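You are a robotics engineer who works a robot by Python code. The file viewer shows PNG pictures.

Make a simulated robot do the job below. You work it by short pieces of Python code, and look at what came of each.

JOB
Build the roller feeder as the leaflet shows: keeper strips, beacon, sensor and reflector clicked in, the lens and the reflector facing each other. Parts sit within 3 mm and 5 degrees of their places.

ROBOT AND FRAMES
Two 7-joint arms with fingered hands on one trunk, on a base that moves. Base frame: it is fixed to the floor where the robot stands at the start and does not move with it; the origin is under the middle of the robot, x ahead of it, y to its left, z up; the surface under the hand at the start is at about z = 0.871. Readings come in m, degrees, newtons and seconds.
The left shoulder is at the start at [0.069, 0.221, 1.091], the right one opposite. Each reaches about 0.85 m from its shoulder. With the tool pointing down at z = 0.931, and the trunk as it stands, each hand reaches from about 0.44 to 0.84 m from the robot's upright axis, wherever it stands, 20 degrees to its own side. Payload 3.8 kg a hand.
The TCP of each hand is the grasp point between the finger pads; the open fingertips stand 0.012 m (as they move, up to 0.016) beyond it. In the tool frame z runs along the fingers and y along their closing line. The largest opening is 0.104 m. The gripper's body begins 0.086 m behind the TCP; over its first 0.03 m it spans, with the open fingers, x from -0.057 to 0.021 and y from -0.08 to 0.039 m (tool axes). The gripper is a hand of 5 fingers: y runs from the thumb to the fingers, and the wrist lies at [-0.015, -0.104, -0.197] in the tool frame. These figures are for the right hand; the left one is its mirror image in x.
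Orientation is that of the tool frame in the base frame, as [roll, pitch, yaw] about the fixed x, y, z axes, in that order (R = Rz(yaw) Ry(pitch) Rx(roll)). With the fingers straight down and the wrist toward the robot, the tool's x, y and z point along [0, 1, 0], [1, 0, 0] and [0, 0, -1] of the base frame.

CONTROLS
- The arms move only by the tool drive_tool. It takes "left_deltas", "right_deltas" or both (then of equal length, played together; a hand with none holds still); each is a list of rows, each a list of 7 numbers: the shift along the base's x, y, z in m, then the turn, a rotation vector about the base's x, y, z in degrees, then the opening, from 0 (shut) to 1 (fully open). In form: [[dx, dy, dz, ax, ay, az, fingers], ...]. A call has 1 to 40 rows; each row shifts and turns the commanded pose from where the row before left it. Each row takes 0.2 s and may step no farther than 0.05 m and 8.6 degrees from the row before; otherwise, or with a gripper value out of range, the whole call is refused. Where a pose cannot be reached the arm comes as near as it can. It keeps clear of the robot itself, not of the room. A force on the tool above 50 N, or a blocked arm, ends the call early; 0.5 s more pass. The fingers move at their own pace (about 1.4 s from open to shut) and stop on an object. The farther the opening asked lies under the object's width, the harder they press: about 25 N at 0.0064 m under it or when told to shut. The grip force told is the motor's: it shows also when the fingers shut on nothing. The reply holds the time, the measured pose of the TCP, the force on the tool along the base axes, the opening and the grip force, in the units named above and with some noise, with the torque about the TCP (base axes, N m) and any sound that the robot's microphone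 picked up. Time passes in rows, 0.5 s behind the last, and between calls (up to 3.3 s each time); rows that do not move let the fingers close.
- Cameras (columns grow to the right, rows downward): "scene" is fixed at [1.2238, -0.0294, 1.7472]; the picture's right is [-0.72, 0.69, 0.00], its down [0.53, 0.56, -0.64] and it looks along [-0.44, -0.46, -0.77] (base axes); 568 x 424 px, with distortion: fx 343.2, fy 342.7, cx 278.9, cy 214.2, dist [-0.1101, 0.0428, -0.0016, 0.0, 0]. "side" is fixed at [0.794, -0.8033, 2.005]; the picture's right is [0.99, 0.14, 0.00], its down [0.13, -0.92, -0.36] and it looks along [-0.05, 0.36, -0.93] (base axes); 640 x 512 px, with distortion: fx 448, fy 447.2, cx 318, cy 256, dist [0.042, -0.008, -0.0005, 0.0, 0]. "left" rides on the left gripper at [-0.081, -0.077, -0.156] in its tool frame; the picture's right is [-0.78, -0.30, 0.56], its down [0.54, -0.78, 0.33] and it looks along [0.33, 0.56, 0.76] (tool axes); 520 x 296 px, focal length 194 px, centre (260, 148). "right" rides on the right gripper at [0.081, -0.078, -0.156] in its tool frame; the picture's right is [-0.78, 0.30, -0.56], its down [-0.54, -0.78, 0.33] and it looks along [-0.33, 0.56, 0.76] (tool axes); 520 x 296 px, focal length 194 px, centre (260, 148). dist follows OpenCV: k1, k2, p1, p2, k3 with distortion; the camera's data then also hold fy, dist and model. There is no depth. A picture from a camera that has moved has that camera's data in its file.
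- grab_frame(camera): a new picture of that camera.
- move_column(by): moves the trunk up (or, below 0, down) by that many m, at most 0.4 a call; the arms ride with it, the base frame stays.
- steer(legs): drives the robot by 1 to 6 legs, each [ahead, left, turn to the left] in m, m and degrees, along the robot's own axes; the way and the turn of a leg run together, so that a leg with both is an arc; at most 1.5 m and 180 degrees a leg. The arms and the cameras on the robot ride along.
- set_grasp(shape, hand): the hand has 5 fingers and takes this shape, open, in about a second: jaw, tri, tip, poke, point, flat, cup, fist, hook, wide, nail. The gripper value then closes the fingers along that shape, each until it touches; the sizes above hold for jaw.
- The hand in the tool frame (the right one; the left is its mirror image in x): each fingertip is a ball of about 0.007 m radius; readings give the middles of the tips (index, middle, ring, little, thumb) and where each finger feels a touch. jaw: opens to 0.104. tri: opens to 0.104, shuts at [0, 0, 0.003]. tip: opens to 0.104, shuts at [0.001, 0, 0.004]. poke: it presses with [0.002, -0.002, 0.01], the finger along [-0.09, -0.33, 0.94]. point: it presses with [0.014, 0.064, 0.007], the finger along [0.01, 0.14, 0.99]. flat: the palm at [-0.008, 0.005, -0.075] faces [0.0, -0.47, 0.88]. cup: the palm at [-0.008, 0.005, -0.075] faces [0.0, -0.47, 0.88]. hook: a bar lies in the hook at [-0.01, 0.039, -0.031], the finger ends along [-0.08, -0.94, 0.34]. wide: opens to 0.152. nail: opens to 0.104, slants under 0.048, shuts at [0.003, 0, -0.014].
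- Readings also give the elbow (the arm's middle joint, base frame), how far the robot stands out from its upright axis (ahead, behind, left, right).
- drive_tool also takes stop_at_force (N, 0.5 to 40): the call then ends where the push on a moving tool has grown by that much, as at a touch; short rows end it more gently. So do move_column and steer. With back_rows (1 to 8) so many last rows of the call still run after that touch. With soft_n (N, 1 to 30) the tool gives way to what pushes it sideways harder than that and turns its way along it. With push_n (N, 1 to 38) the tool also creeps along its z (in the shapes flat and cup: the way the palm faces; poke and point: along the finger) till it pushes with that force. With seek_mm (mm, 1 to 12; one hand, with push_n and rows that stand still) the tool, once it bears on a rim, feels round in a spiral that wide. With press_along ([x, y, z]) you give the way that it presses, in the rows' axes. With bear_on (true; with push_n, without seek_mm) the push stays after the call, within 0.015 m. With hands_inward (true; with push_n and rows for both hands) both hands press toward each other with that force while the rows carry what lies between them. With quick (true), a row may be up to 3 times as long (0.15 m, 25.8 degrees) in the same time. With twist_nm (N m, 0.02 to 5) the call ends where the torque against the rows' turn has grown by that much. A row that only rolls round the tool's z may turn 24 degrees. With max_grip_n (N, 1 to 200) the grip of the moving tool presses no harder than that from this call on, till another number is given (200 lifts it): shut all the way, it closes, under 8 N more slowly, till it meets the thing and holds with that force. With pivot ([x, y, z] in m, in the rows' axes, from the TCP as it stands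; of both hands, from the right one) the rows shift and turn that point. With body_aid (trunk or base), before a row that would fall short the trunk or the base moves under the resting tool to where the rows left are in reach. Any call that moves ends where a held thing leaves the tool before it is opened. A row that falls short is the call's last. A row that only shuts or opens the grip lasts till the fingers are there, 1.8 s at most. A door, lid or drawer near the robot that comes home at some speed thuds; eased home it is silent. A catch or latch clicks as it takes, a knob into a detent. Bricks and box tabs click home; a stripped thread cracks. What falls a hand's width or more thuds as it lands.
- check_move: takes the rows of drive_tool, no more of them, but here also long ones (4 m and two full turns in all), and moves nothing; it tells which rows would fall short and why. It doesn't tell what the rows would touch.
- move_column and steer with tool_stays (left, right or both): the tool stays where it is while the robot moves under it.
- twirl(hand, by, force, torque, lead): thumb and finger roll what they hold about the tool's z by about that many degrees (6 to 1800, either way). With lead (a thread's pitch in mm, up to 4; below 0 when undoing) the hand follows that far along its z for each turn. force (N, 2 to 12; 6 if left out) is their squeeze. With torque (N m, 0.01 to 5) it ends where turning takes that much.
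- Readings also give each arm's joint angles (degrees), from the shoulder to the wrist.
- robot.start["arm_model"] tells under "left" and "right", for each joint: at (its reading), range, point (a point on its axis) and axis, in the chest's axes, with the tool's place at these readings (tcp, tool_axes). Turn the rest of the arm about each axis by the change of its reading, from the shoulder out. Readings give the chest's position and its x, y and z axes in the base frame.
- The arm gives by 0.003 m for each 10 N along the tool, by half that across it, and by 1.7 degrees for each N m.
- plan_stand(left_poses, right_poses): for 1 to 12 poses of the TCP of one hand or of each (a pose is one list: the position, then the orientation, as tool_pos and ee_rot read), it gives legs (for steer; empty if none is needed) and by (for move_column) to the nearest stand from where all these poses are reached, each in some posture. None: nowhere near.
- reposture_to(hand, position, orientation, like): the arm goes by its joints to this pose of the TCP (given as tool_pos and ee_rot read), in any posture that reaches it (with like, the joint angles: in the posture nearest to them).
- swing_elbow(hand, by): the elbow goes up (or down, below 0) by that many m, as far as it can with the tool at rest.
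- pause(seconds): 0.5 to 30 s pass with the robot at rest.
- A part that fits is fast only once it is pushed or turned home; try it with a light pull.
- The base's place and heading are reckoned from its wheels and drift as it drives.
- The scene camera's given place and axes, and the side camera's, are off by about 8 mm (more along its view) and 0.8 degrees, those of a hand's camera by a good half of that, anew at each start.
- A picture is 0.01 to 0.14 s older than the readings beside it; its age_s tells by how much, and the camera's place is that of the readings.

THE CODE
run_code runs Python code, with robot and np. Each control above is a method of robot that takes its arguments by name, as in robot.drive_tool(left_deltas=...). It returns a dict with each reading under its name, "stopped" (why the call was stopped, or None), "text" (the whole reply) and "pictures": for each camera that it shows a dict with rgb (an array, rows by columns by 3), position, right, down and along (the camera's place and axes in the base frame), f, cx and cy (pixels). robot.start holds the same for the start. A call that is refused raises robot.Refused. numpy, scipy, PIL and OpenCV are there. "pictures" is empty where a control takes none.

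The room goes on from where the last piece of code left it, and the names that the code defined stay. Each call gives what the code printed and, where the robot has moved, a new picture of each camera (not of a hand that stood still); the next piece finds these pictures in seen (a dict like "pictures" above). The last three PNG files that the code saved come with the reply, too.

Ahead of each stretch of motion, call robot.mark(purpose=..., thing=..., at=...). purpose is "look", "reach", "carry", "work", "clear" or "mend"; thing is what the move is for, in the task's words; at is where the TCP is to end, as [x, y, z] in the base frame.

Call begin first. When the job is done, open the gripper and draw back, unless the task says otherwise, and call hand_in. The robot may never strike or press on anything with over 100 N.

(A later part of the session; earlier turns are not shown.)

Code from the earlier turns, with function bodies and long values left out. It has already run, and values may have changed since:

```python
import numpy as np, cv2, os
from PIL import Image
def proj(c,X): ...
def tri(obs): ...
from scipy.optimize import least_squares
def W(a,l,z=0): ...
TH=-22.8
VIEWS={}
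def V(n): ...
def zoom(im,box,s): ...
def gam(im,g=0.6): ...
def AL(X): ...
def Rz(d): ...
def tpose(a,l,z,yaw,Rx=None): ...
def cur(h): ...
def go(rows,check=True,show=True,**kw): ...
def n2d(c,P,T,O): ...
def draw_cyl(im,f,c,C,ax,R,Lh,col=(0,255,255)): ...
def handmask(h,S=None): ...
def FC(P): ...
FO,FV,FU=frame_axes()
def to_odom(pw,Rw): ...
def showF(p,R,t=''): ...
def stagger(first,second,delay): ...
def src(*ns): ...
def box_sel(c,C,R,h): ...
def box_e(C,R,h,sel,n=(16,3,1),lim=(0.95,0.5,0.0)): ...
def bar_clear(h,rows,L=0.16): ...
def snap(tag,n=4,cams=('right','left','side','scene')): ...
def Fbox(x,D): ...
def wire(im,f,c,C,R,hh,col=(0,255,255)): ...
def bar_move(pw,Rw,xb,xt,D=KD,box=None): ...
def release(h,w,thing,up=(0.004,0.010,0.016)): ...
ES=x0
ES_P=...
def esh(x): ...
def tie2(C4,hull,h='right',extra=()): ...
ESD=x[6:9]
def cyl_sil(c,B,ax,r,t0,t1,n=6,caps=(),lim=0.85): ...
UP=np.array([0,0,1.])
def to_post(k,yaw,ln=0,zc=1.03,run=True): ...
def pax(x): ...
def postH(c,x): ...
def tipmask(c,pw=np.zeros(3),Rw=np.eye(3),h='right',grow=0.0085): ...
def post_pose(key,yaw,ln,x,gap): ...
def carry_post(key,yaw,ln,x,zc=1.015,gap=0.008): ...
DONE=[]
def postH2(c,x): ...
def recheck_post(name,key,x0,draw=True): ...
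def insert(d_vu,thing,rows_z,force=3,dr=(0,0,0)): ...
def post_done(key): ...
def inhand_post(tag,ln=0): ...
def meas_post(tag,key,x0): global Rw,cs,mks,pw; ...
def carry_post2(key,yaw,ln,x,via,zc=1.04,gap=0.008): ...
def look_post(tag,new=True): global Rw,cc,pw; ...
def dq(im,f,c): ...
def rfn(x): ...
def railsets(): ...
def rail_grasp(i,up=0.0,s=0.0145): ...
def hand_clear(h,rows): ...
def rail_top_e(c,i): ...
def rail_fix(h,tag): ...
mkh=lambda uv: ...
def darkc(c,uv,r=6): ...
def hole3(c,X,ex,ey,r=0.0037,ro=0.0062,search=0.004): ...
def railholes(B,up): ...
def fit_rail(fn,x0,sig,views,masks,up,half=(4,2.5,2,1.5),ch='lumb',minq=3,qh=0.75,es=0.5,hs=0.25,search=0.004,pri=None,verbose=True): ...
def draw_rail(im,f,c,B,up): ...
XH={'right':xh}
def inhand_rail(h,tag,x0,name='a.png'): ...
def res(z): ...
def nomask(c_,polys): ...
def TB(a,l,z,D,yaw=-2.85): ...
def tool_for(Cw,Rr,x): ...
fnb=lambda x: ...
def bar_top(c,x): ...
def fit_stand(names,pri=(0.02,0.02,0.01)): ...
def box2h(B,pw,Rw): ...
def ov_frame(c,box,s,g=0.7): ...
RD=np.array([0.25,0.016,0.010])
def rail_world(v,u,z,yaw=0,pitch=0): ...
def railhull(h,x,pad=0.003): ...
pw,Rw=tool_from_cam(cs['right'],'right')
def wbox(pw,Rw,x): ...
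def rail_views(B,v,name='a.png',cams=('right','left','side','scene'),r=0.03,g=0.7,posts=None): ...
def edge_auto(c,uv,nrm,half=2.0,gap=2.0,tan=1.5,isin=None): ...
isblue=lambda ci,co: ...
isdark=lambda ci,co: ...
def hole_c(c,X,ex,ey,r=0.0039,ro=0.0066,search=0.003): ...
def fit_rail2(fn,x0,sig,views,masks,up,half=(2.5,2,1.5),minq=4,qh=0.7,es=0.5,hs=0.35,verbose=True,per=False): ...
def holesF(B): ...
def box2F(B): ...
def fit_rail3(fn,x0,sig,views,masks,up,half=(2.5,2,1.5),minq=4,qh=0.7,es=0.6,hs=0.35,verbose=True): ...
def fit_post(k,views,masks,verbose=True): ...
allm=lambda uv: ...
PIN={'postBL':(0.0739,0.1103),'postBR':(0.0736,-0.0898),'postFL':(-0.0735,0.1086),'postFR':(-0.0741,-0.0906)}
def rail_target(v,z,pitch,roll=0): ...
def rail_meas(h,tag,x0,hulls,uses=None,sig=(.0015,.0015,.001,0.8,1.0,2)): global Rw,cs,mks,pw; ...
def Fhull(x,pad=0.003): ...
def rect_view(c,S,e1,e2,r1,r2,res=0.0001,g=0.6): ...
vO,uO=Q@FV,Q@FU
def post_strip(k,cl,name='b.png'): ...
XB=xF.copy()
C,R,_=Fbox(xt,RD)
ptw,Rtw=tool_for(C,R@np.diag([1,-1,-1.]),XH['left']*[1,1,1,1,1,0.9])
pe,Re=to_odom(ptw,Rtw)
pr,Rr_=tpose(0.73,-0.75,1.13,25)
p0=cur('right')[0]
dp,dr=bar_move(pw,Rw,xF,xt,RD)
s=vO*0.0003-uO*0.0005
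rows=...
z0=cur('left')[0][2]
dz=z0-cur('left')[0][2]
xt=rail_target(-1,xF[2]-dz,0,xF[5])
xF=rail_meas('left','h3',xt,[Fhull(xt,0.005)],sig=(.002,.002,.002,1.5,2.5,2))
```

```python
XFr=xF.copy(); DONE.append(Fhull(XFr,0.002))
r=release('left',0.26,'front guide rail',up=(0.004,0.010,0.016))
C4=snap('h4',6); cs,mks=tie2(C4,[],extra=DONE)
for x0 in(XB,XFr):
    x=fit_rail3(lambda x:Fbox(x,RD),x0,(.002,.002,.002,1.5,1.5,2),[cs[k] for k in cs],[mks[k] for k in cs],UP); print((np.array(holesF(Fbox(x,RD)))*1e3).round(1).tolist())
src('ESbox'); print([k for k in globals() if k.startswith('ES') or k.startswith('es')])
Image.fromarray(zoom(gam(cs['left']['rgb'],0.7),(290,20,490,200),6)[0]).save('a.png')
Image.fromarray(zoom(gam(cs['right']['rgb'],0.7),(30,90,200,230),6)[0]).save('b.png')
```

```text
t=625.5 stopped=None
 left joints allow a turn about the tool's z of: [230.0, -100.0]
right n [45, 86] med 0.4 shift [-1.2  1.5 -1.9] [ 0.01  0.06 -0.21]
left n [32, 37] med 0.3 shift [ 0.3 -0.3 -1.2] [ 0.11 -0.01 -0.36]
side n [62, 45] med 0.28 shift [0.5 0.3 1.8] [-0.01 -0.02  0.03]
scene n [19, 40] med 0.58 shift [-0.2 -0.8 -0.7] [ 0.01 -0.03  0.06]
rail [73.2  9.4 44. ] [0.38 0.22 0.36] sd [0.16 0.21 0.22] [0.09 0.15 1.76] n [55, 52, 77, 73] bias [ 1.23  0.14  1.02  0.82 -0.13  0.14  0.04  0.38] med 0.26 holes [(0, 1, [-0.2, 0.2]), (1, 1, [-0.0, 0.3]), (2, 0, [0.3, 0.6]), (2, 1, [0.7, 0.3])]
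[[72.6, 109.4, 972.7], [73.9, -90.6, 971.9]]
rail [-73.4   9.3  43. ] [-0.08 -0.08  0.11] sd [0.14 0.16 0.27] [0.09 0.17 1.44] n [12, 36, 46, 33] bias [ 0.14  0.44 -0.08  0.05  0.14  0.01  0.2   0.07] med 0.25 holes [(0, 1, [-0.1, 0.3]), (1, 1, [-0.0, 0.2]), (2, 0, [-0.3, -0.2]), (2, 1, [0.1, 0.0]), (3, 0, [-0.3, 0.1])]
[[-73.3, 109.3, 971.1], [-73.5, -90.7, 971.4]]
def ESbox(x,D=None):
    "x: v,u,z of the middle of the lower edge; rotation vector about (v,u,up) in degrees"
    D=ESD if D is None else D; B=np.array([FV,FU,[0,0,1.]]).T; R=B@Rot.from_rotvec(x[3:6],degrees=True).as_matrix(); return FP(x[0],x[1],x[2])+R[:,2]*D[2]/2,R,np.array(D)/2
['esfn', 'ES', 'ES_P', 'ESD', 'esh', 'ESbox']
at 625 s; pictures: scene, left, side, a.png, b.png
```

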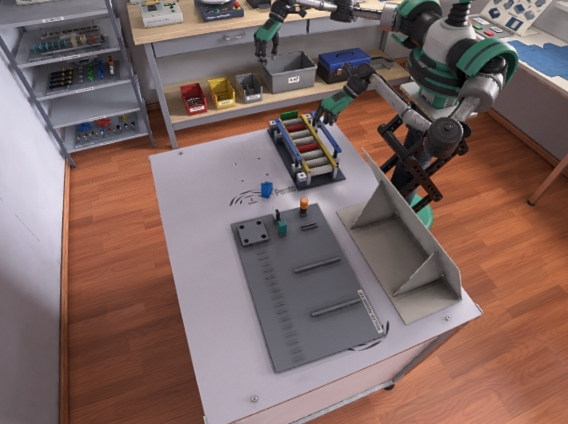

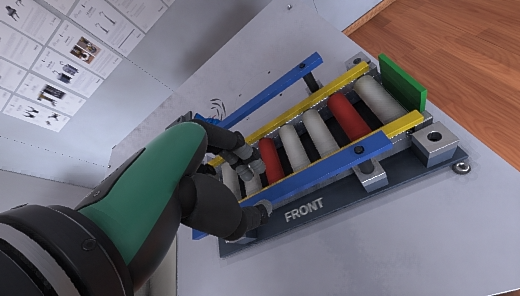

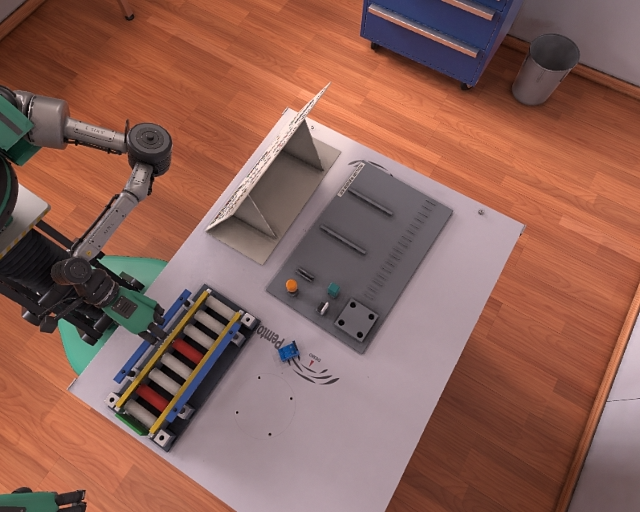

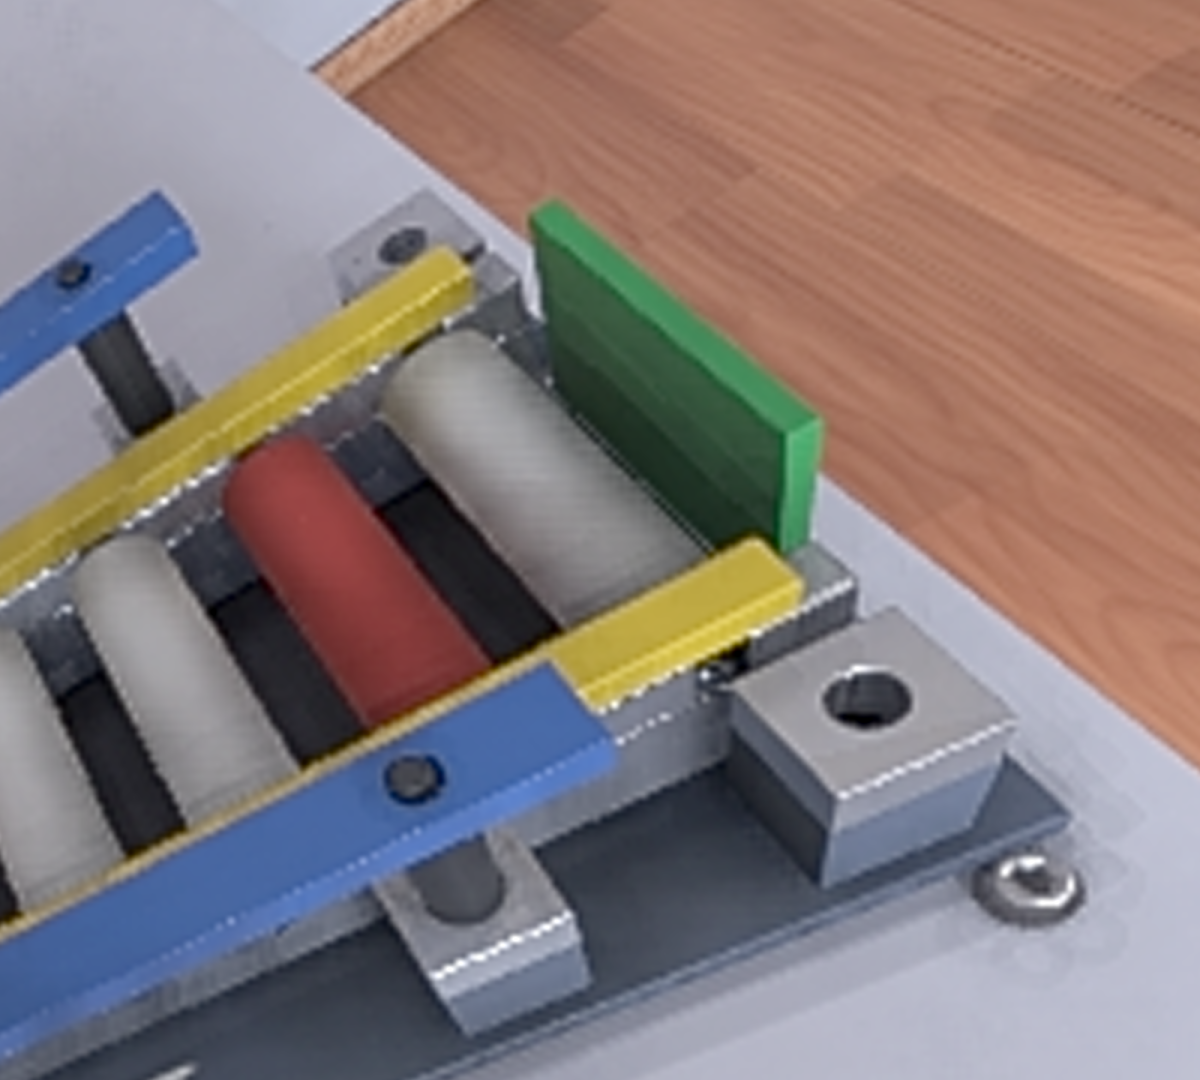

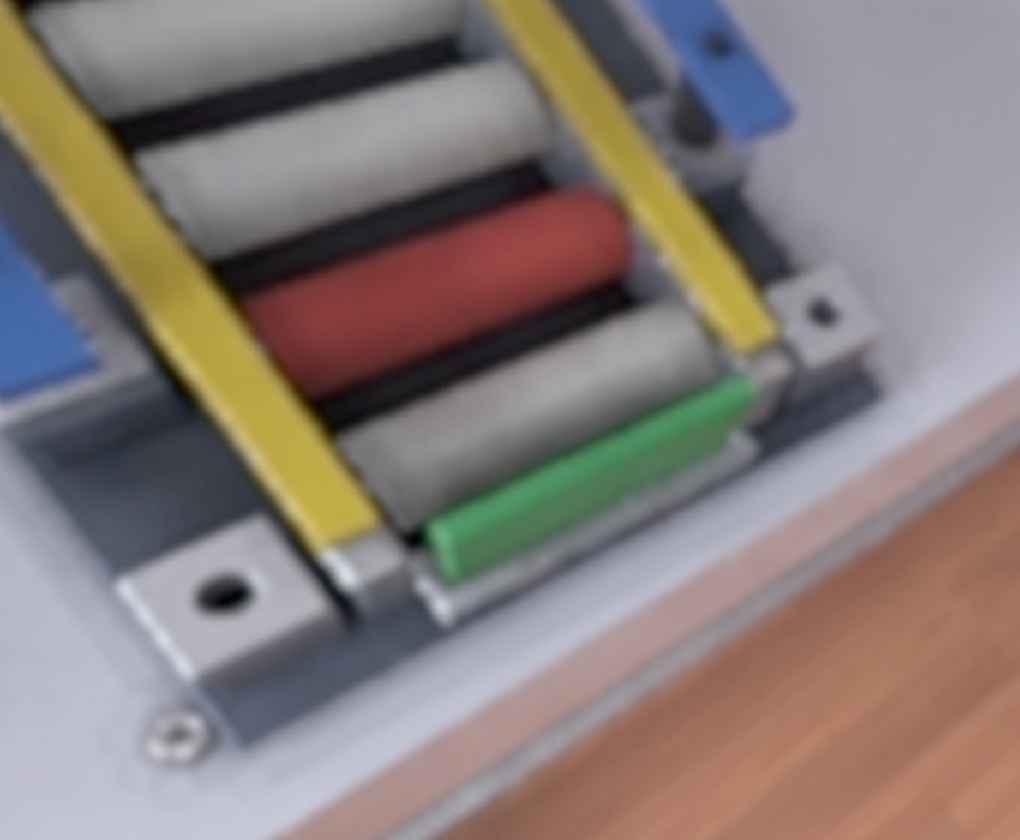

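```python
print(ESD,ES,ES_P,esh); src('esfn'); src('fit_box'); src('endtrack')
cL=cs['left']; cR_=cs['right']
pts={'TfrontIn':[(cL,(290+785/6-.5,20+432/6-.5)),(cR_,(30+425/6-.5,90+522/6-.5))],'TfrontOut':[(cL,(290+823/6-.5,20+417/6-.5)),(cR_,(30+440/6-.5,90+548/6-.5))],'TbackIn':[(cL,(290+528/6-.5,20+213/6-.5)),(cR_,(30+742/6-.5,90+372/6-.5))],'TbackOut':[(cL,(290+556/6-.5,20+199/6-.5)),(cR_,(30+757/6-.5,90+393/6-.5))]}
for k,o in pts.items():
    X,e=tri(o); print(k,(FC(X)*1e3).round(1),e)
```

```text
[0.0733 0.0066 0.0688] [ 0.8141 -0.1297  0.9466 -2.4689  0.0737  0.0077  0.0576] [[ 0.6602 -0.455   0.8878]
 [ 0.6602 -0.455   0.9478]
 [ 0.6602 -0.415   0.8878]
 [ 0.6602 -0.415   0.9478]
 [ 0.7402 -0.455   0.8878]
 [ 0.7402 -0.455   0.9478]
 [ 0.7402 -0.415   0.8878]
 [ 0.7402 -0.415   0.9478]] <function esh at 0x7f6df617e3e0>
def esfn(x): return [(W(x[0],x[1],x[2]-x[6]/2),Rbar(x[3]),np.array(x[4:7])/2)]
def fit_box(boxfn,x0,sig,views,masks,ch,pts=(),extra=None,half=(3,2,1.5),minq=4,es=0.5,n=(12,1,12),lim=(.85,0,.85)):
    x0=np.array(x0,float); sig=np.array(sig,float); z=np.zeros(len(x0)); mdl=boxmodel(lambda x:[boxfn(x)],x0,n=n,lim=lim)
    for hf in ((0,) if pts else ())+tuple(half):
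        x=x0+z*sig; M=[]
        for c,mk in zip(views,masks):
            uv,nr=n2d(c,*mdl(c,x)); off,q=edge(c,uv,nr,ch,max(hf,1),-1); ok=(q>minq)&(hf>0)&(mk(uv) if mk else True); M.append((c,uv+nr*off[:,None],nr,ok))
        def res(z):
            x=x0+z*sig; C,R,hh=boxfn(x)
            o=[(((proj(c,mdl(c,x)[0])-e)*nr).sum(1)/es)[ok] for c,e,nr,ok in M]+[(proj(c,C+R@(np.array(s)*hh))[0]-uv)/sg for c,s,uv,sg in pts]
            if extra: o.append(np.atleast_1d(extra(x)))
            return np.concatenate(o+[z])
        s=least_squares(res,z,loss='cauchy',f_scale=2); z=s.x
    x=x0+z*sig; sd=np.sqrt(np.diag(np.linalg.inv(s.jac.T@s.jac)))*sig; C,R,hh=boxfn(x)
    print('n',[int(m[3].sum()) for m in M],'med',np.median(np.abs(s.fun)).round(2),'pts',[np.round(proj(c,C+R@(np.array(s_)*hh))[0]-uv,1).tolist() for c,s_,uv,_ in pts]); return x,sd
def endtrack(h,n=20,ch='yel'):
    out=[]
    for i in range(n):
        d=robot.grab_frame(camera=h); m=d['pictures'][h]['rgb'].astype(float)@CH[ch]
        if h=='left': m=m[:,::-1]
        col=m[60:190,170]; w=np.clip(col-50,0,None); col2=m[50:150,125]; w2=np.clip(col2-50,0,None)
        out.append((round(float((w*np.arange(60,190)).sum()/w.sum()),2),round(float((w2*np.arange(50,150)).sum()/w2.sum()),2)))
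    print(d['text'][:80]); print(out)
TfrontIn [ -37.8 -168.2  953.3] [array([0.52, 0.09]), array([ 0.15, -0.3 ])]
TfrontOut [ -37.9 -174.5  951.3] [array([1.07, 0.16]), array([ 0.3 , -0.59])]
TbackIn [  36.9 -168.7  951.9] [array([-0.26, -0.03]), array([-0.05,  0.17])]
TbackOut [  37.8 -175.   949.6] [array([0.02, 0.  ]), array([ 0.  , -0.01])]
at 625 s; pictures: none, as the robot has not moved
```

```python
X,e=tri([(cL,(290+1068/6-.5,20+815/6-.5)),(cR_,(30+243/6-.5,90+738/6-.5))]); print((FC(X)*1e3).round(1),e)
P3={'sens':W(0.902,-0.133,0.915),'refl':W(0.90,-0.19,0.915),'beac':W(0.8105,-0.185,0.915)}
best={}
for k,P in P3.items():
    L=[]
    for n,(S,cam,st) in VIEWS.items():
        if cam not in('left','right'): continue
        try: c=V(n)
        except Exception: continue
        d=(P-c['position'])@c['along']
        if d<0.05: continue
        uv=proj(c,P)[0]
        if 25<uv[0]<495 and 25<uv[1]<271 and handmask(cam)(uv[None])[0]:
            v=c['position']-P; L.append((round(float(np.linalg.norm(v)),3),n,int(np.degrees(np.arctan2(AL(v)[1]-AL(v*0)[1],AL(v)[0]-AL(v*0)[0]))),int(np.degrees(np.arcsin(v[2]/np.linalg.norm(v))))))
    L.sort(); best[k]=L; print(k,L[:26])
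```

```text
[ -89.8 -182.3  879.7] [array([-1.29, -0.42]), array([-0.51,  0.69])]
sens [(0.205, 'Rp10', -41, 87), (0.209, 'Rp9', -40, 88), (0.212, 'Rr1b', 64, 60), (0.212, 'Rr1h', 64, 60), (0.212, 'Rr1i', 64, 60), (0.212, 'Rr1j', 64, 60), (0.213, 'Rr1', 64, 61), (0.217, 'Rp6', 161, 75), (0.22, 'Rp1', -152, 74), (0.22, 'Rp2', -150, 74), (0.22, 'Rp5', 163, 75), (0.266, 'L5', 88, 33), (0.272, 'L4', 88, 35), (0.273, 'L7', 88, 36), (0.309, 'Lr2c', 68, 30), (0.312, 'Lr2', 70, 32), (0.318, 'L3', 89, 46), (0.352, 'L38', 88, 27), (0.359, 'R26', 56, 28), (0.403, 'Rp8', -138, 30), (0.414, 'Rp7', -138, 32), (0.443, 'R14', 74, 22), (0.453, 'R60', -135, 48), (0.464, 'R12', 65, 20), (0.476, 'Rp17', -153, 40), (0.494, 'R11', 64, 28)]
refl [(0.219, 'Rp2', 151, 74), (0.22, 'Rp1', 149, 74), (0.228, 'Rp6', 123, 67), (0.231, 'Rp5', 124, 67), (0.283, 'Re2', -175, 45), (0.287, 'Re1', -175, 45), (0.315, 'L5', 88, 27), (0.32, 'L4', 88, 29), (0.32, 'L7', 88, 30), (0.359, 'L3', 88, 39), (0.372, 'Rp8', -146, 32), (0.384, 'Rp7', -146, 35), (0.403, 'R26', 60, 25), (0.428, 'R60', -143, 52), (0.458, 'Rp17', -161, 42), (0.495, 'R14', 76, 19), (0.514, 'R12', 67, 18), (0.525, 'Lk10', -157, 62), (0.525, 'Lk7', -157, 62), (0.525, 'Lk8', -157, 62), (0.525, 'Lk9', -157, 62), (0.53, 'Lg2', -157, 61), (0.531, 'Lg1', -157, 61), (0.531, 'Lg3', -157, 61), (0.531, 'Lg4', -157, 61), (0.531, 'Lg5', -157, 60)]
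beac [(0.231, 'Re2', -168, 61), (0.234, 'Re1', -168, 61), (0.272, 'Rr1', 46, 43), (0.272, 'Rr1b', 46, 42), (0.272, 'Rr1h', 46, 42), (0.272, 'Rr1i', 46, 42), (0.272, 'Rr1j', 46, 42), (0.319, 'Rp8', -133, 39), (0.332, 'Rp7', -133, 41), (0.35, 'Rh0', -123, 46), (0.368, 'L3', 70, 38), (0.394, 'R60', -126, 59), (0.402, 'Rp17', -154, 50), (0.446, 'R26', 49, 22), (0.494, 'Lk10', -144, 70), (0.494, 'Lk7', -144, 70), (0.494, 'Lk8', -144, 70), (0.494, 'Lk9', -144, 70), (0.498, 'Lg1', -144, 68), (0.498, 'Lg2', -144, 68), (0.498, 'Lg3', -144, 68), (0.498, 'Lg4', -144, 68), (0.498, 'Lg5', -144, 68), (0.498, 'Lg6', -144, 68), (0.498, 'Lg7', -144, 68), (0.498, 'Lh0', -144, 68)]
at 625 s; pictures: none, as the robot has not moved
```

```python
def gallery(P,names,r=0.045,name='a.png',g=0.6,draw=None,cols=4,S=420):
    ims=[]
    for n in names:
        c=V(n) if isinstance(n,str) else n; m=proj(c,P)[0]; d=(P-c['position'])@c['along']; h_=max(int(r*c['f']/d),9); m=np.round(m).astype(int)
        im,f=zoom(gam(c['rgb'],g),(m[0]-h_,m[1]-h_,m[0]+h_,m[1]+h_),S/2/h_)
        if draw: draw(im,f,c)
        im=cv2.resize(im,(S,S)); cv2.putText(im,n if isinstance(n,str) else '',(5,18),0,0.6,(255,255,0),1); ims.append(im)
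    while len(ims)%cols: ims.append(np.zeros((S,S,3),np.uint8))
    Image.fromarray(np.vstack([np.hstack(ims[i:i+cols]) for i in range(0,len(ims),cols)])).save(name)
gallery(P3['sens'],['Rp10','Rr1j','Rp6','Rp1','L5','L3','Rp8','R26','Re1','Lr2','R60','Rp17'],name='a.png')
gallery(P3['refl'],['Rp2','Rp6','Re2','L5','L3','Rp8','R26','R60','Rp17','Lg1','Rr1j','Rg1'],name='b.png')
gallery(P3['beac'],['Re2','Rr1j','Rp8','Rh0','L3','R60','Rp17','Rg1'],name='c.png')
```

```text
at 625 s; pictures: a.png, b.png, c.png
```

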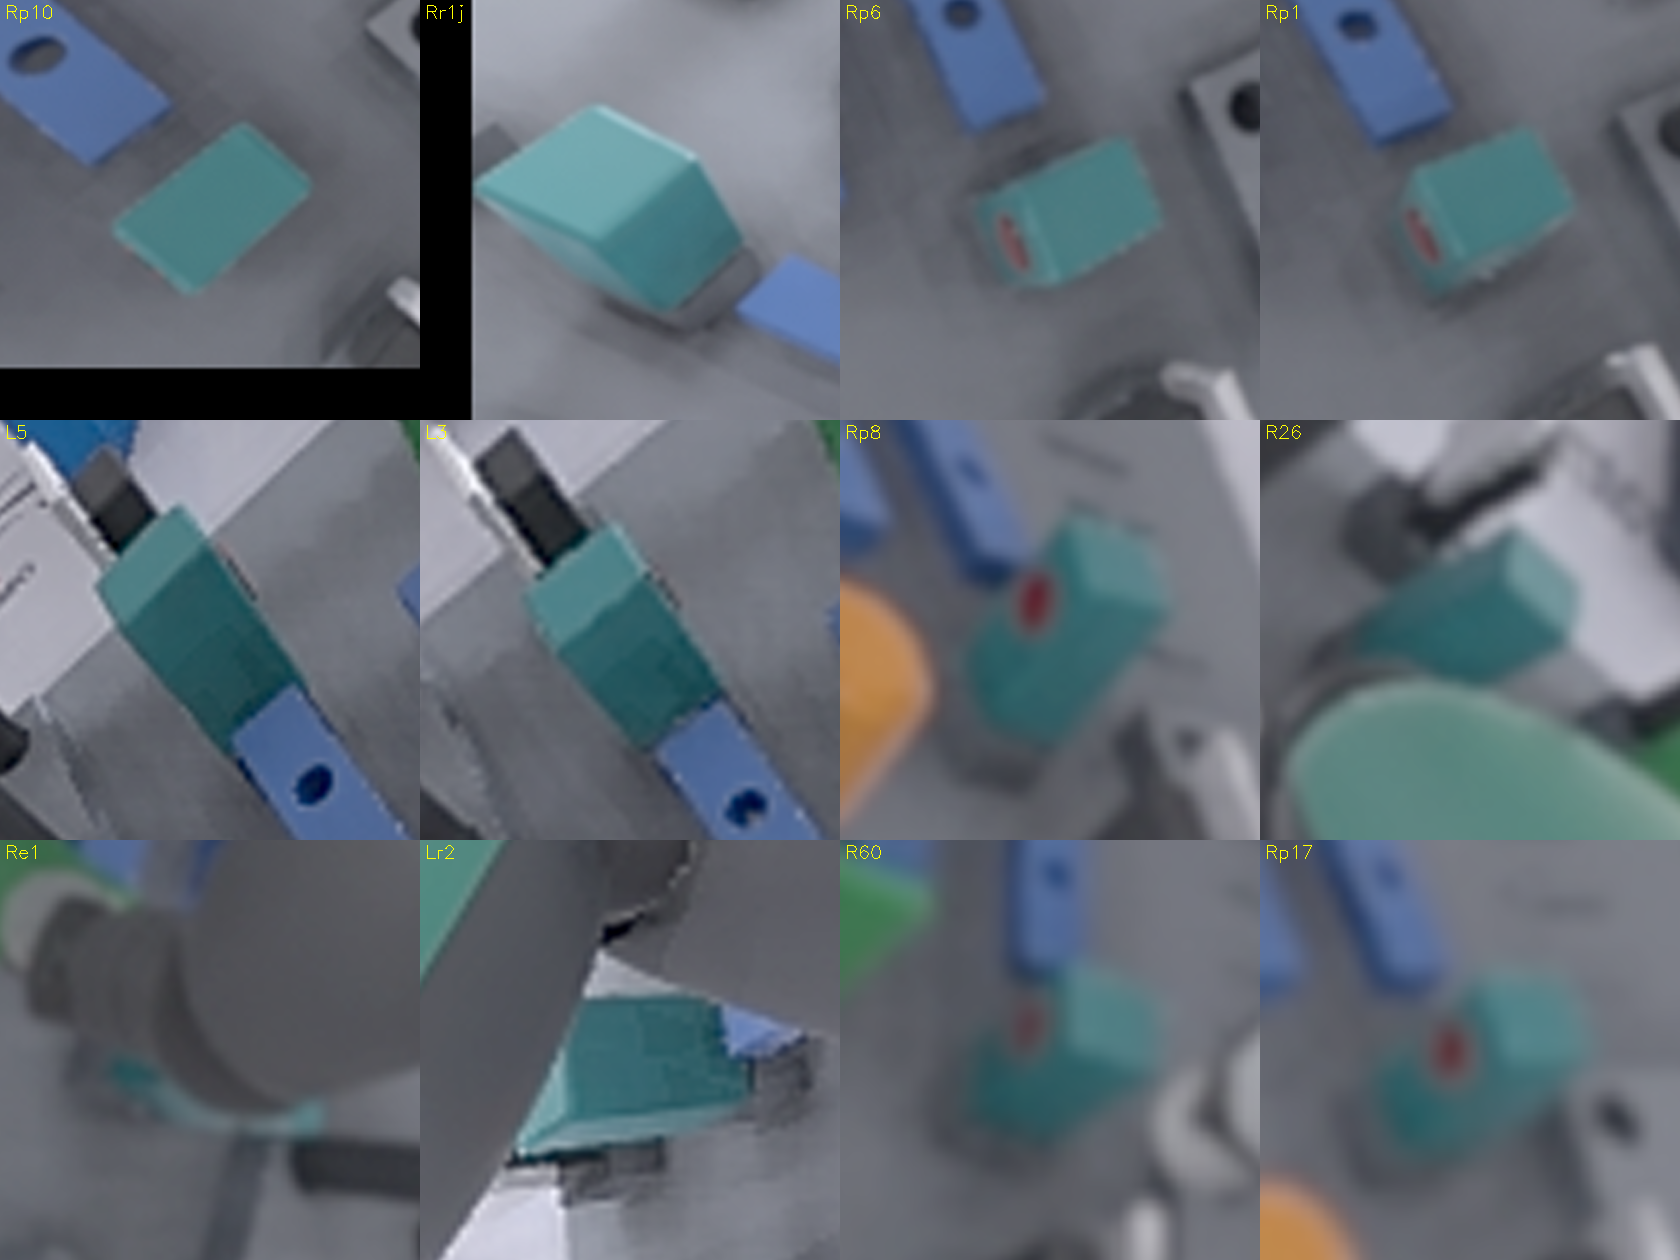

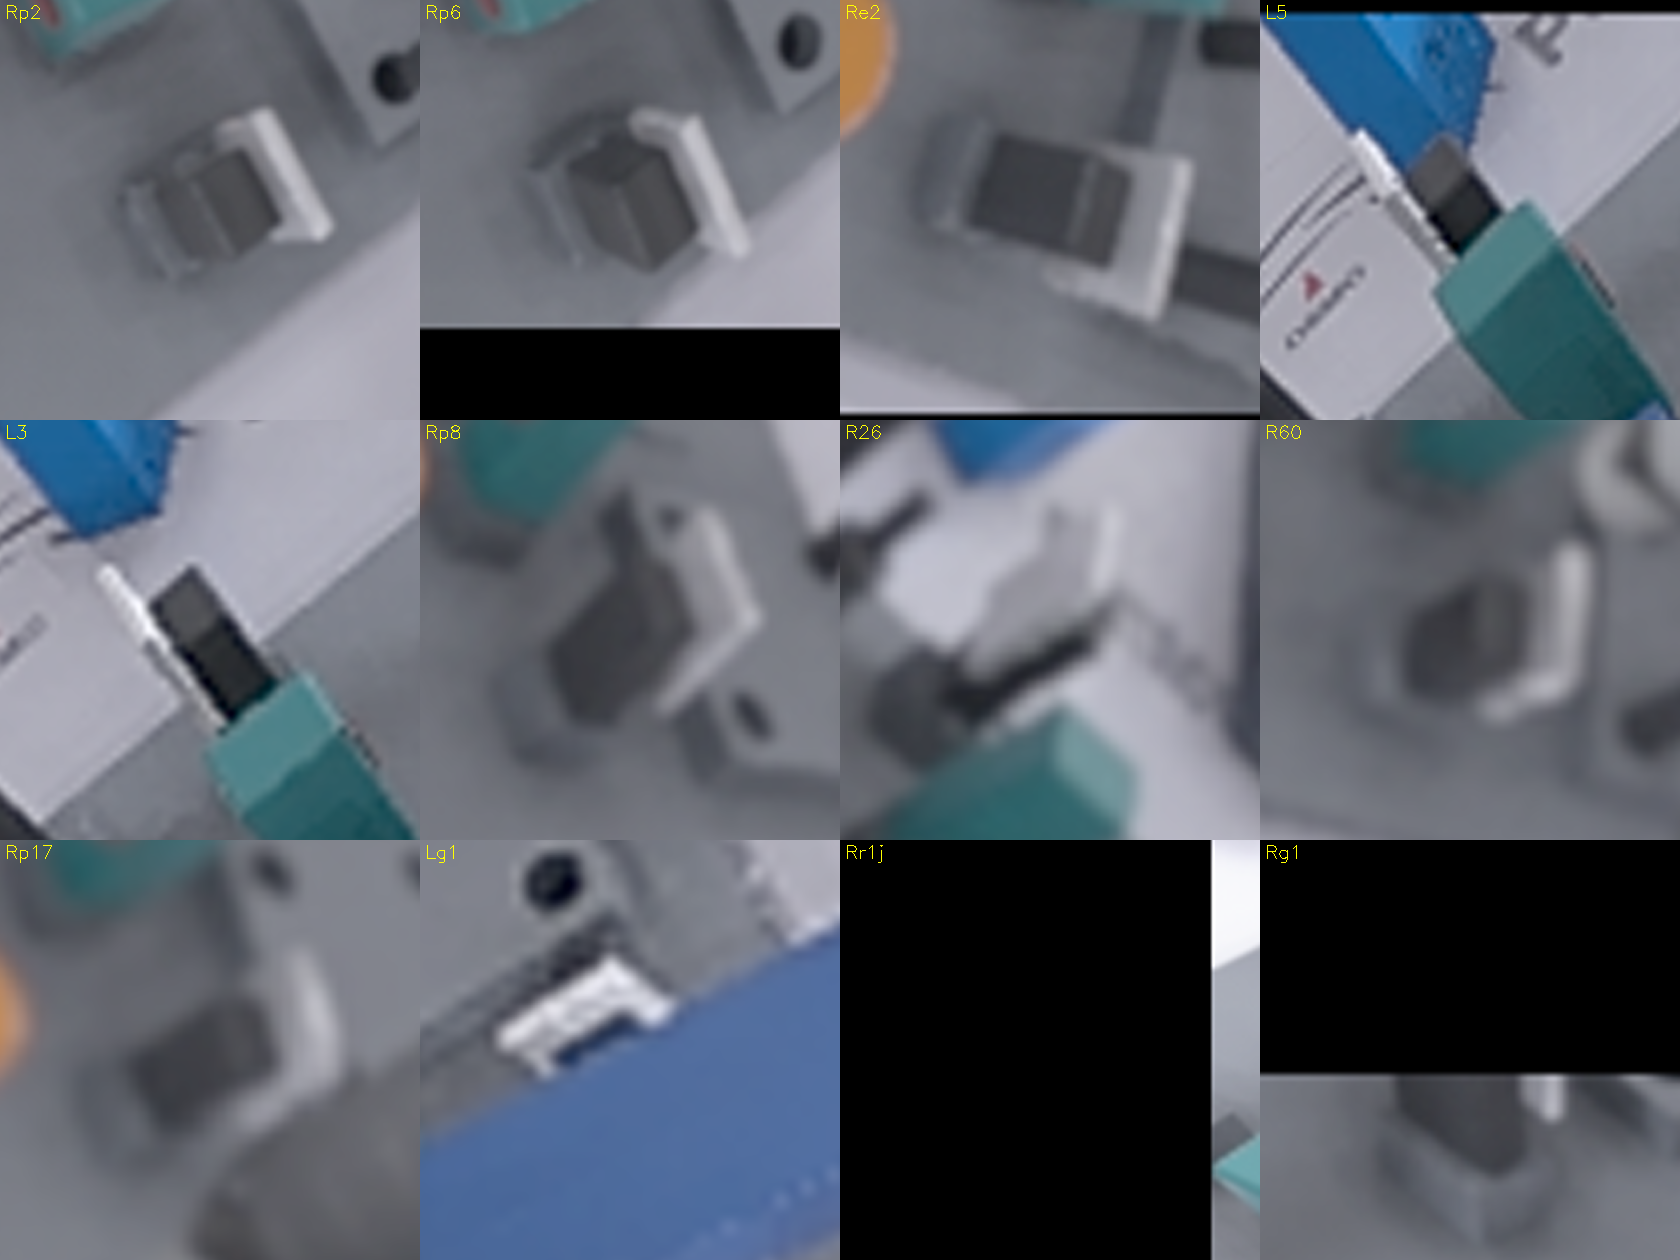

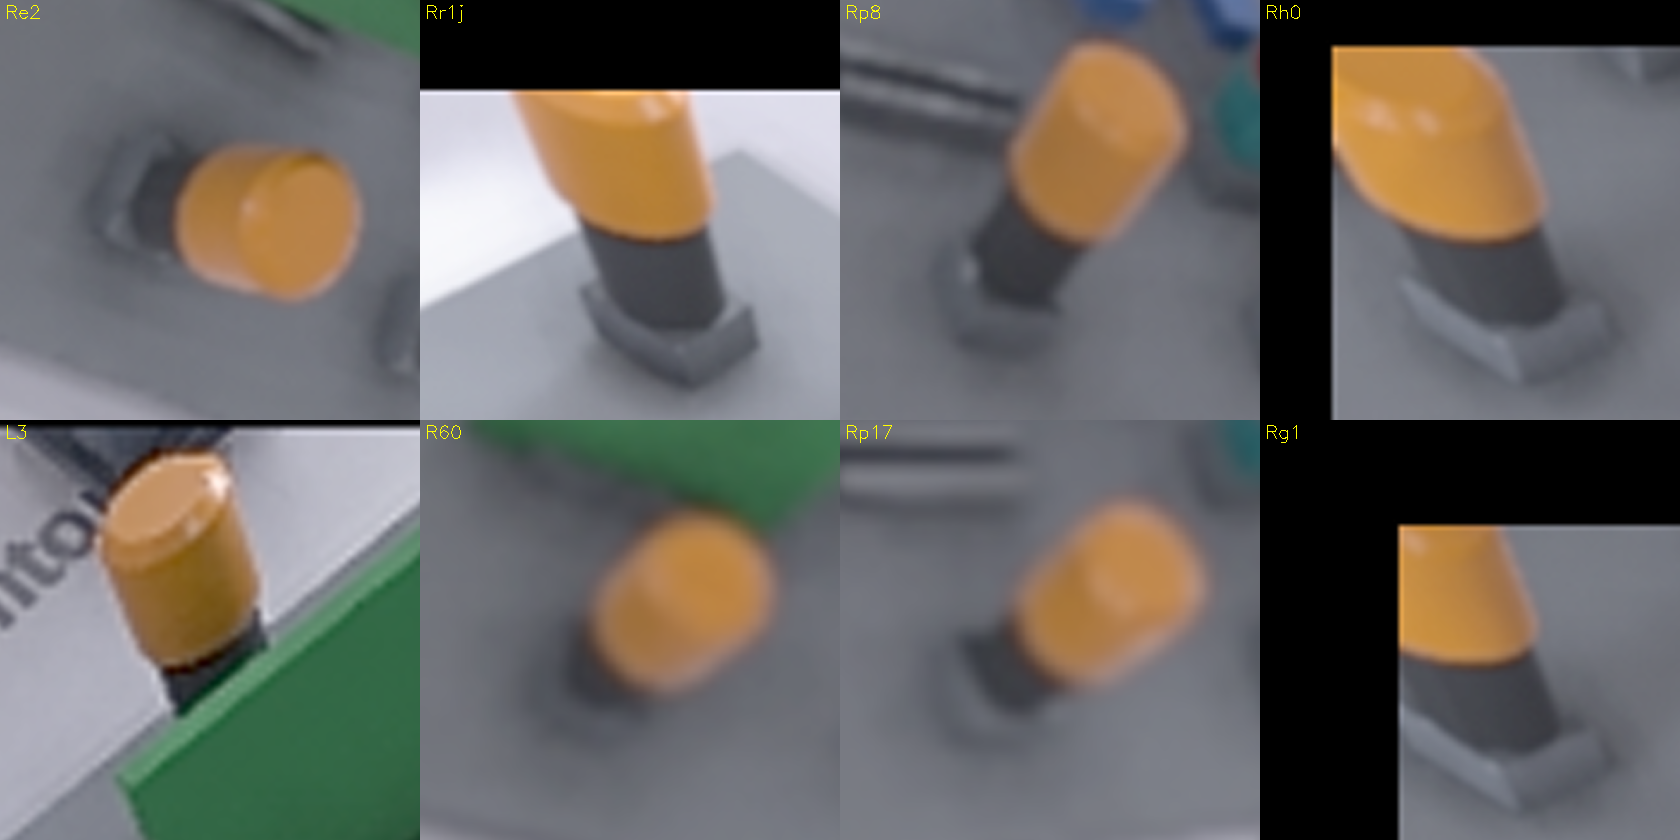

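```python
def Tbox(x):
    "a,l,ztop,yaw,Da,Dl,H"
    return W(x[0],x[1],x[2]-x[6]/2),Rz(TH+x[3]),np.array(x[4:7])/2
def fit_multi(Efn,x0,sig,views,isin,half=(4,2.5,2),masks=None,sh=0.0008,es=0.5,minq=4,gap=2.0,verbose=True):
    "Efn(c,x,x0)->P,T,O; each view gets a small shift of its own and an edge bias"
    x0=np.array(x0,float); sig=np.array(sig,float); n=len(x0); nv=len(views); z=np.zeros(n+3*nv)
    dist=[np.linalg.norm(Efn(c,x0,x0)[0].mean(0)-c['position']) for c in views]
    def pj(i,x,z): return proj(views[i],Efn(views[i],x,x0)[0])+z[n+3*i:n+3*i+2]*sh*views[i]['f']/dist[i]
    for hf in half:
        M=[]; x=x0+z[:n]*sig
        for i,c in enumerate(views):
            _,nr=n2d(c,*Efn(c,x,x0)); uv=pj(i,x,z); off,q=edge_auto(c,uv,nr,hf,gap=max(gap,hf*0.8),isin=isin); ok=q>minq
            if masks and masks[i] is not None: ok&=masks[i](uv)
            M.append((uv+nr*off[:,None],nr,ok))
        def res(z):
            x=x0+z[:n]*sig; return np.concatenate([((((pj(i,x,z)-e)*nr).sum(1)-0.25*z[n+3*i+2])/es)[ok] for i,(e,nr,ok) in enumerate(M)]+[z])
        s=least_squares(res,z,loss='soft_l1',f_scale=1.2); z=s.x
    x=x0+z[:n]*sig; sd=np.sqrt(np.diag(np.linalg.inv(s.jac.T@s.jac)))[:n]*sig
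    if verbose: print('x',x.round(4),'\n sd',sd.round(4),'n',[int(m[2].sum()) for m in M],'med',np.median(np.abs(s.fun)).round(2))
    return x
def boxE(fn,n=(6,6,8),lim=(.7,.7,.8)):
    def E(c,x,x0):
        C,R,hh=fn(x); return box_e(C,R,hh,box_sel(c,*fn(x0)),n=n,lim=lim)
    return E
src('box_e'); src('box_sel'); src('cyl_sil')
teal=lambda p:(p[:,1]-p[:,0])/(p[:,1]+1.)
isteal=lambda ci,co:(teal(ci)>0.22)&(teal(co)<0.18)&((ci[:,2]-ci[:,1])<0.12*ci[:,1])
vs=['Rp10','Rr1j','Rp6','Rp1','L5','L3','Rp8','R60','Rp17','Rp5','Rp7']
SX=np.array([0.902,-0.133,0.936,-2.85,0.024,0.018,0.046])
for it in range(2): SX=fit_multi(boxE(Tbox),SX,[.003,.003,.003,3,.003,.003,.004],[V(n) for n in vs],isteal)
gallery(P3['sens'],vs[:8],draw=lambda im,f,c:wire(im,f,c,*Tbox(SX)))
```

```text
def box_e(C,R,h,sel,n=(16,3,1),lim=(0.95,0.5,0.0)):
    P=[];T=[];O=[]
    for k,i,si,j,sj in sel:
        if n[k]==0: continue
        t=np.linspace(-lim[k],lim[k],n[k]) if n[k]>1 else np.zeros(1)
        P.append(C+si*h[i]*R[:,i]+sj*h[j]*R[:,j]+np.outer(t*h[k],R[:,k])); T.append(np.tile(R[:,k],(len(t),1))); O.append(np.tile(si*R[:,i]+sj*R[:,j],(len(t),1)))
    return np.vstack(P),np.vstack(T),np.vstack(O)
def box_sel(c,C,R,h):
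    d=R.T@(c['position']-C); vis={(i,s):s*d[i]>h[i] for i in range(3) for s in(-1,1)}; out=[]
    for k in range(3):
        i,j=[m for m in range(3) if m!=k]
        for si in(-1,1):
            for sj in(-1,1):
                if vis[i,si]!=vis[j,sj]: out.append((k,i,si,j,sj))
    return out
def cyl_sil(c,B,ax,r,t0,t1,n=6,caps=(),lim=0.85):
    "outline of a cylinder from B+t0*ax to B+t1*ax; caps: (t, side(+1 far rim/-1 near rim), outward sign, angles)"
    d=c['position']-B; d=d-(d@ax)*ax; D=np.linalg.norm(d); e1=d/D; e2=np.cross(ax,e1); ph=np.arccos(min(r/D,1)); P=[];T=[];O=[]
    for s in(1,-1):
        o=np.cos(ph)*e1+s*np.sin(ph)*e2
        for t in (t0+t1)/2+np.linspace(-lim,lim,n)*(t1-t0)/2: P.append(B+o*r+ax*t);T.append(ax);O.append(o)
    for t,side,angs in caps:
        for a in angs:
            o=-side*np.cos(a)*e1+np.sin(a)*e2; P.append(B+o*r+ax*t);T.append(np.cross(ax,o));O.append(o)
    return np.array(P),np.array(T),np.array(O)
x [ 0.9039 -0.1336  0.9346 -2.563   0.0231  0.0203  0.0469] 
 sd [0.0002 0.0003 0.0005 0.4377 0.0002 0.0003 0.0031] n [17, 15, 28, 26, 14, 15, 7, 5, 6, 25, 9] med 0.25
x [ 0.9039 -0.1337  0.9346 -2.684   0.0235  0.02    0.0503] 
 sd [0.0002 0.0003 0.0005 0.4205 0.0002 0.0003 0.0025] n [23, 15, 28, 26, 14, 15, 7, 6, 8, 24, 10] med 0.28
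at 625 s; pictures: a.png
```

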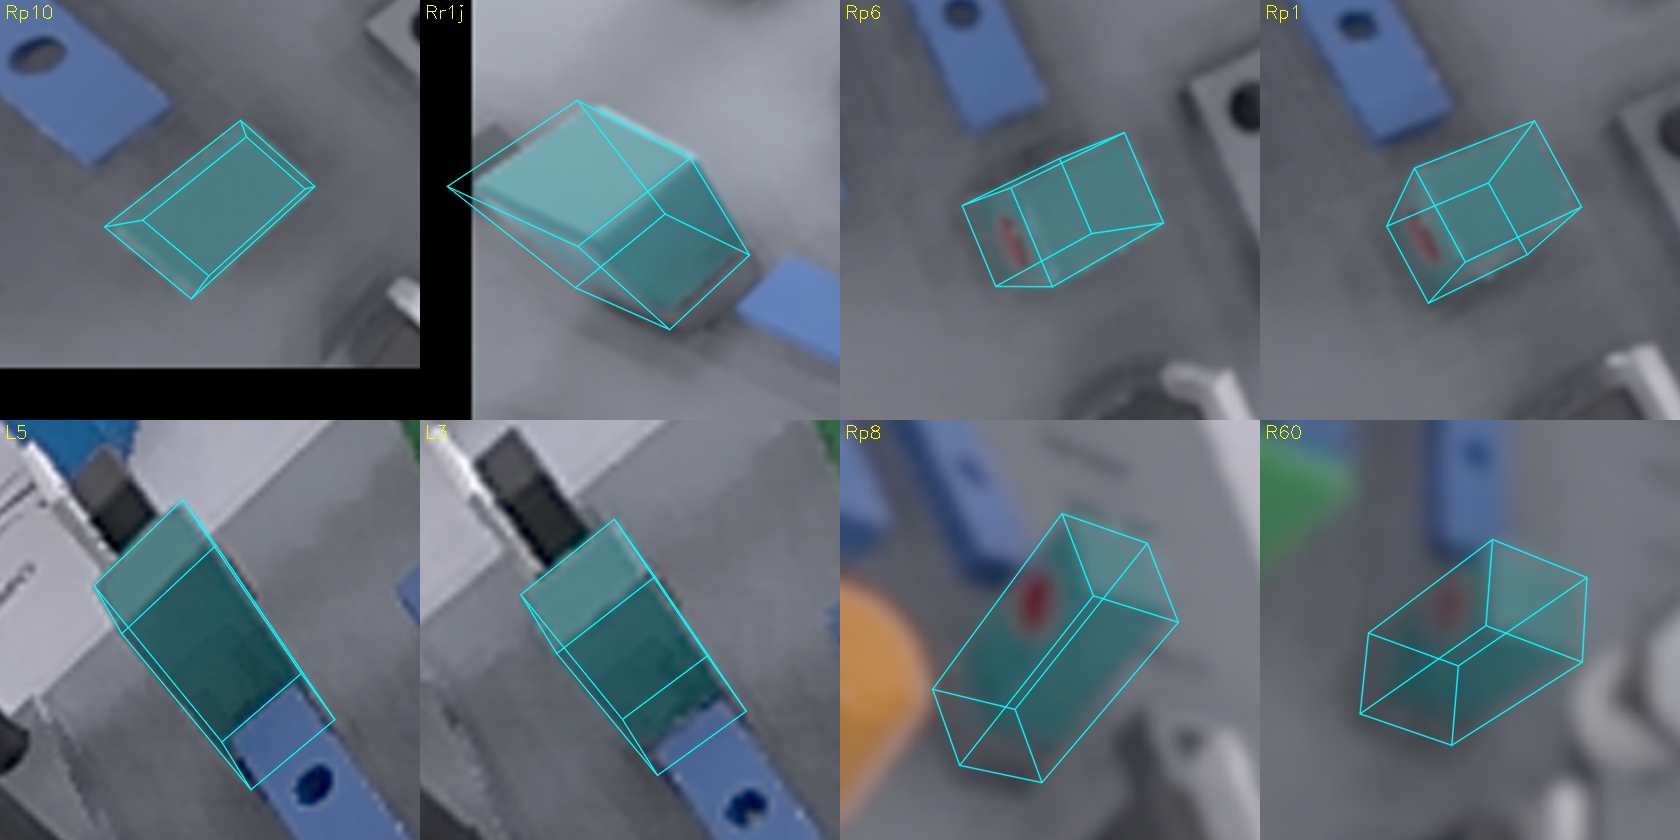

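```python
def guv(P,n,xy,r=0.045,S=420):
    c=V(n); m=proj(c,P)[0]; d=(P-c['position'])@c['along']; h_=max(int(r*c['f']/d),9); m=np.round(m).astype(int)
    return c,m-h_+(np.array(xy,float)%S)*2*h_/S-0.5
Pq=P3['refl']
obs={'blk top -a+l':[('Rp2',(185,174)),('Rp6',(612,185)),('Re2',(1090,157)),('L3',(180+0,645)),],
     'blk top -a-l':[('Rp2',(232,257)),('Rp6',(650,270)),('Re2',(1070,257)),('L3',(192,567))],
     'blk top +a-l':[('Rp2',(283,228)),('Rp6',(700,240)),('Re2',(1110,266)),('L3',(152,600))],
     'blk top +a+l':[('Rp2',(240,150)),('Rp6',(662,158)),('Re2',(1131,174))],
     'plate top +a+l':[('Rp2',(270,107)),('Rp6',(697,117)),('Re2',(1193,160))],
     'plate top +a-l':[('Rp2',(333,233)),('Rp6',(750,250)),('Re2',(1160,320)),('L3',(97,574))],
     'blk bot -a+l':[('Rp2',(150,187)),('Rp6',(567,178)),('Re2',(993,135))],
     'blk bot -a-l':[('Rp2',(190,258)),('Rp6',(600,240)),('Re2',(965,218))],
     'plate bot +l':[('Rp2',(220,128)),('Rp6',(632,117))],
     'plate bot -l':[('Re2',(1048,282)),('Rp8',(660,712)),('R60',(1485,712))]}
obs['blk top -a+l']=obs['blk top -a+l'][:3]+[('L3',(217,612))]; obs['blk top +a+l'].append(('L3',(180,645)))
for k,o in obs.items():
    X,e=tri([guv(Pq,n,xy) for n,xy in o]); print(k,AL(X).round(4),np.abs(np.array(e)).max().round(1))
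Pq=P3['sens']
for k,o in {'sens bot +a+l':[('Rr1j',(668,310)),('Lr2',(750,1098))],'sens top +a+l':[('Rr1j',(607,243)),('Lr2',(568,1110)),('L5',(126,628)),('Rp10',(246,124))],'sens bot -a-l':[('Rp1',(1433,292)),('Rp8',(1003,735)),('Rp17',(1410,1160))]}.items():
    X,e=tri([guv(Pq,n,xy) for n,xy in o]); print(k,AL(X).round(4),np.abs(np.array(e)).max().round(1))
Pq=P3['beac']
for k,o in {'holder top corner -a-l':[('Rh0',(1513,335)),('Rg1',(1513,765)),('Re2',(107,235))],'holder top +a+l':[('Rr1j',(683,348))]}.items():
    if len(o)>1: X,e=tri([guv(Pq,n,xy) for n,xy in o]); print(k,AL(X).round(4),np.abs(np.array(e)).max().round(1))
```

```text
blk top -a+l [ 0.8963 -0.1796  0.9265] 1.0
blk top -a-l [ 0.8957 -0.1977  0.9266] 0.4
blk top +a-l [ 0.9061 -0.1982  0.9279] 1.6
blk top +a+l [ 0.9067 -0.1805  0.9276] 0.9
plate top +a+l [ 0.9127 -0.1752  0.9388] 1.4
plate top +a-l [ 0.9114 -0.2034  0.9379] 1.3
blk bot -a+l [ 0.8951 -0.18    0.8959] 1.2
blk bot -a-l [ 0.8956 -0.1973  0.8939] 1.2
plate bot +l [ 0.9109 -0.1762  0.9077] 0.8
plate bot -l [ 0.9089 -0.2025  0.9078] 0.6
sens bot +a+l [ 0.9151 -0.1235  0.8947] 1.7
sens top +a+l [ 0.9148 -0.124   0.9347] 6.1
sens bot -a-l [ 0.8928 -0.1448  0.8972] 2.6
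holder top corner -a-l [ 0.8006 -0.1947  0.8937] 0.8
at 625 s; pictures: none, as the robot has not moved
```

```python
org=lambda p:(p[:,0]-p[:,2])/(p[:,0]+1.)
isorg=lambda ci,co:(org(ci)>0.35)&(org(co)<0.25)
def beacE(c,x,x0): return cyl_sil(c,W(x[0],x[1],x[2]),UP,x[3],-x[4],-0.002,7,caps=[(-0.001,1,(-1,-.5,0,.5,1)),(-x[4],-1,(-1,-.5,0,.5,1))])
vb=['Re2','Re1','Rp8','Rp7','Rh0','L3','R60','Rp17','Rg1','Lh0','Lg1']
BX=np.array([0.8105,-0.185,0.946,0.013,0.028])
for it in range(2): BX=fit_multi(beacE,BX,[.003,.003,.003,.002,.004],[V(n) for n in vb],isorg)
ZH=0.8945
SX=np.array([0.9039,-0.1337,0.9345,-2.8,0.022,0.020,0.040])
RB=np.array([0.9012,-0.189,0.9268,-2.8,0.012,0.018,0.0323]); RP=np.array([0.9096,-0.1894,0.938,-2.8,0.004,0.028,0.030])
def draw_small(im,f,c):
    for x in(SX,RB,RP): wire(im,f,c,*Tbox(x))
    B=W(*BX[:3]); draw_cyl(im,f,c,B-UP*BX[4]/2,UP,BX[3],BX[4]/2,(0,255,255)); h=BX[2]-BX[4]-ZH; draw_cyl(im,f,c,B-UP*(BX[4]+h/2),UP,0.009,h/2,(0,255,255))
gallery(P3['beac'],['Re2','Rr1j','Rp8','Rh0','L3','R60','Rp17','Rg1'],name='c.png',draw=draw_small)
gallery(P3['refl'],['Rp2','Rp6','Re2','L5','L3','Rp8','R26','R60'],name='b.png',draw=draw_small)
```

```text
x [ 0.8111 -0.1845  0.948   0.0131  0.0257] 
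 sd [0.0004 0.0003 0.0005 0.0001 0.0004] n [23, 24, 23, 23, 11, 22, 24, 24, 1, 24, 24] med 0.28
x [ 0.8111 -0.1845  0.9481  0.0131  0.0257] 
 sd [0.0004 0.0004 0.0005 0.0001 0.0004] n [23, 24, 23, 23, 10, 22, 24, 24, 1, 24, 24] med 0.27
at 625 s; pictures: c.png, b.png
```

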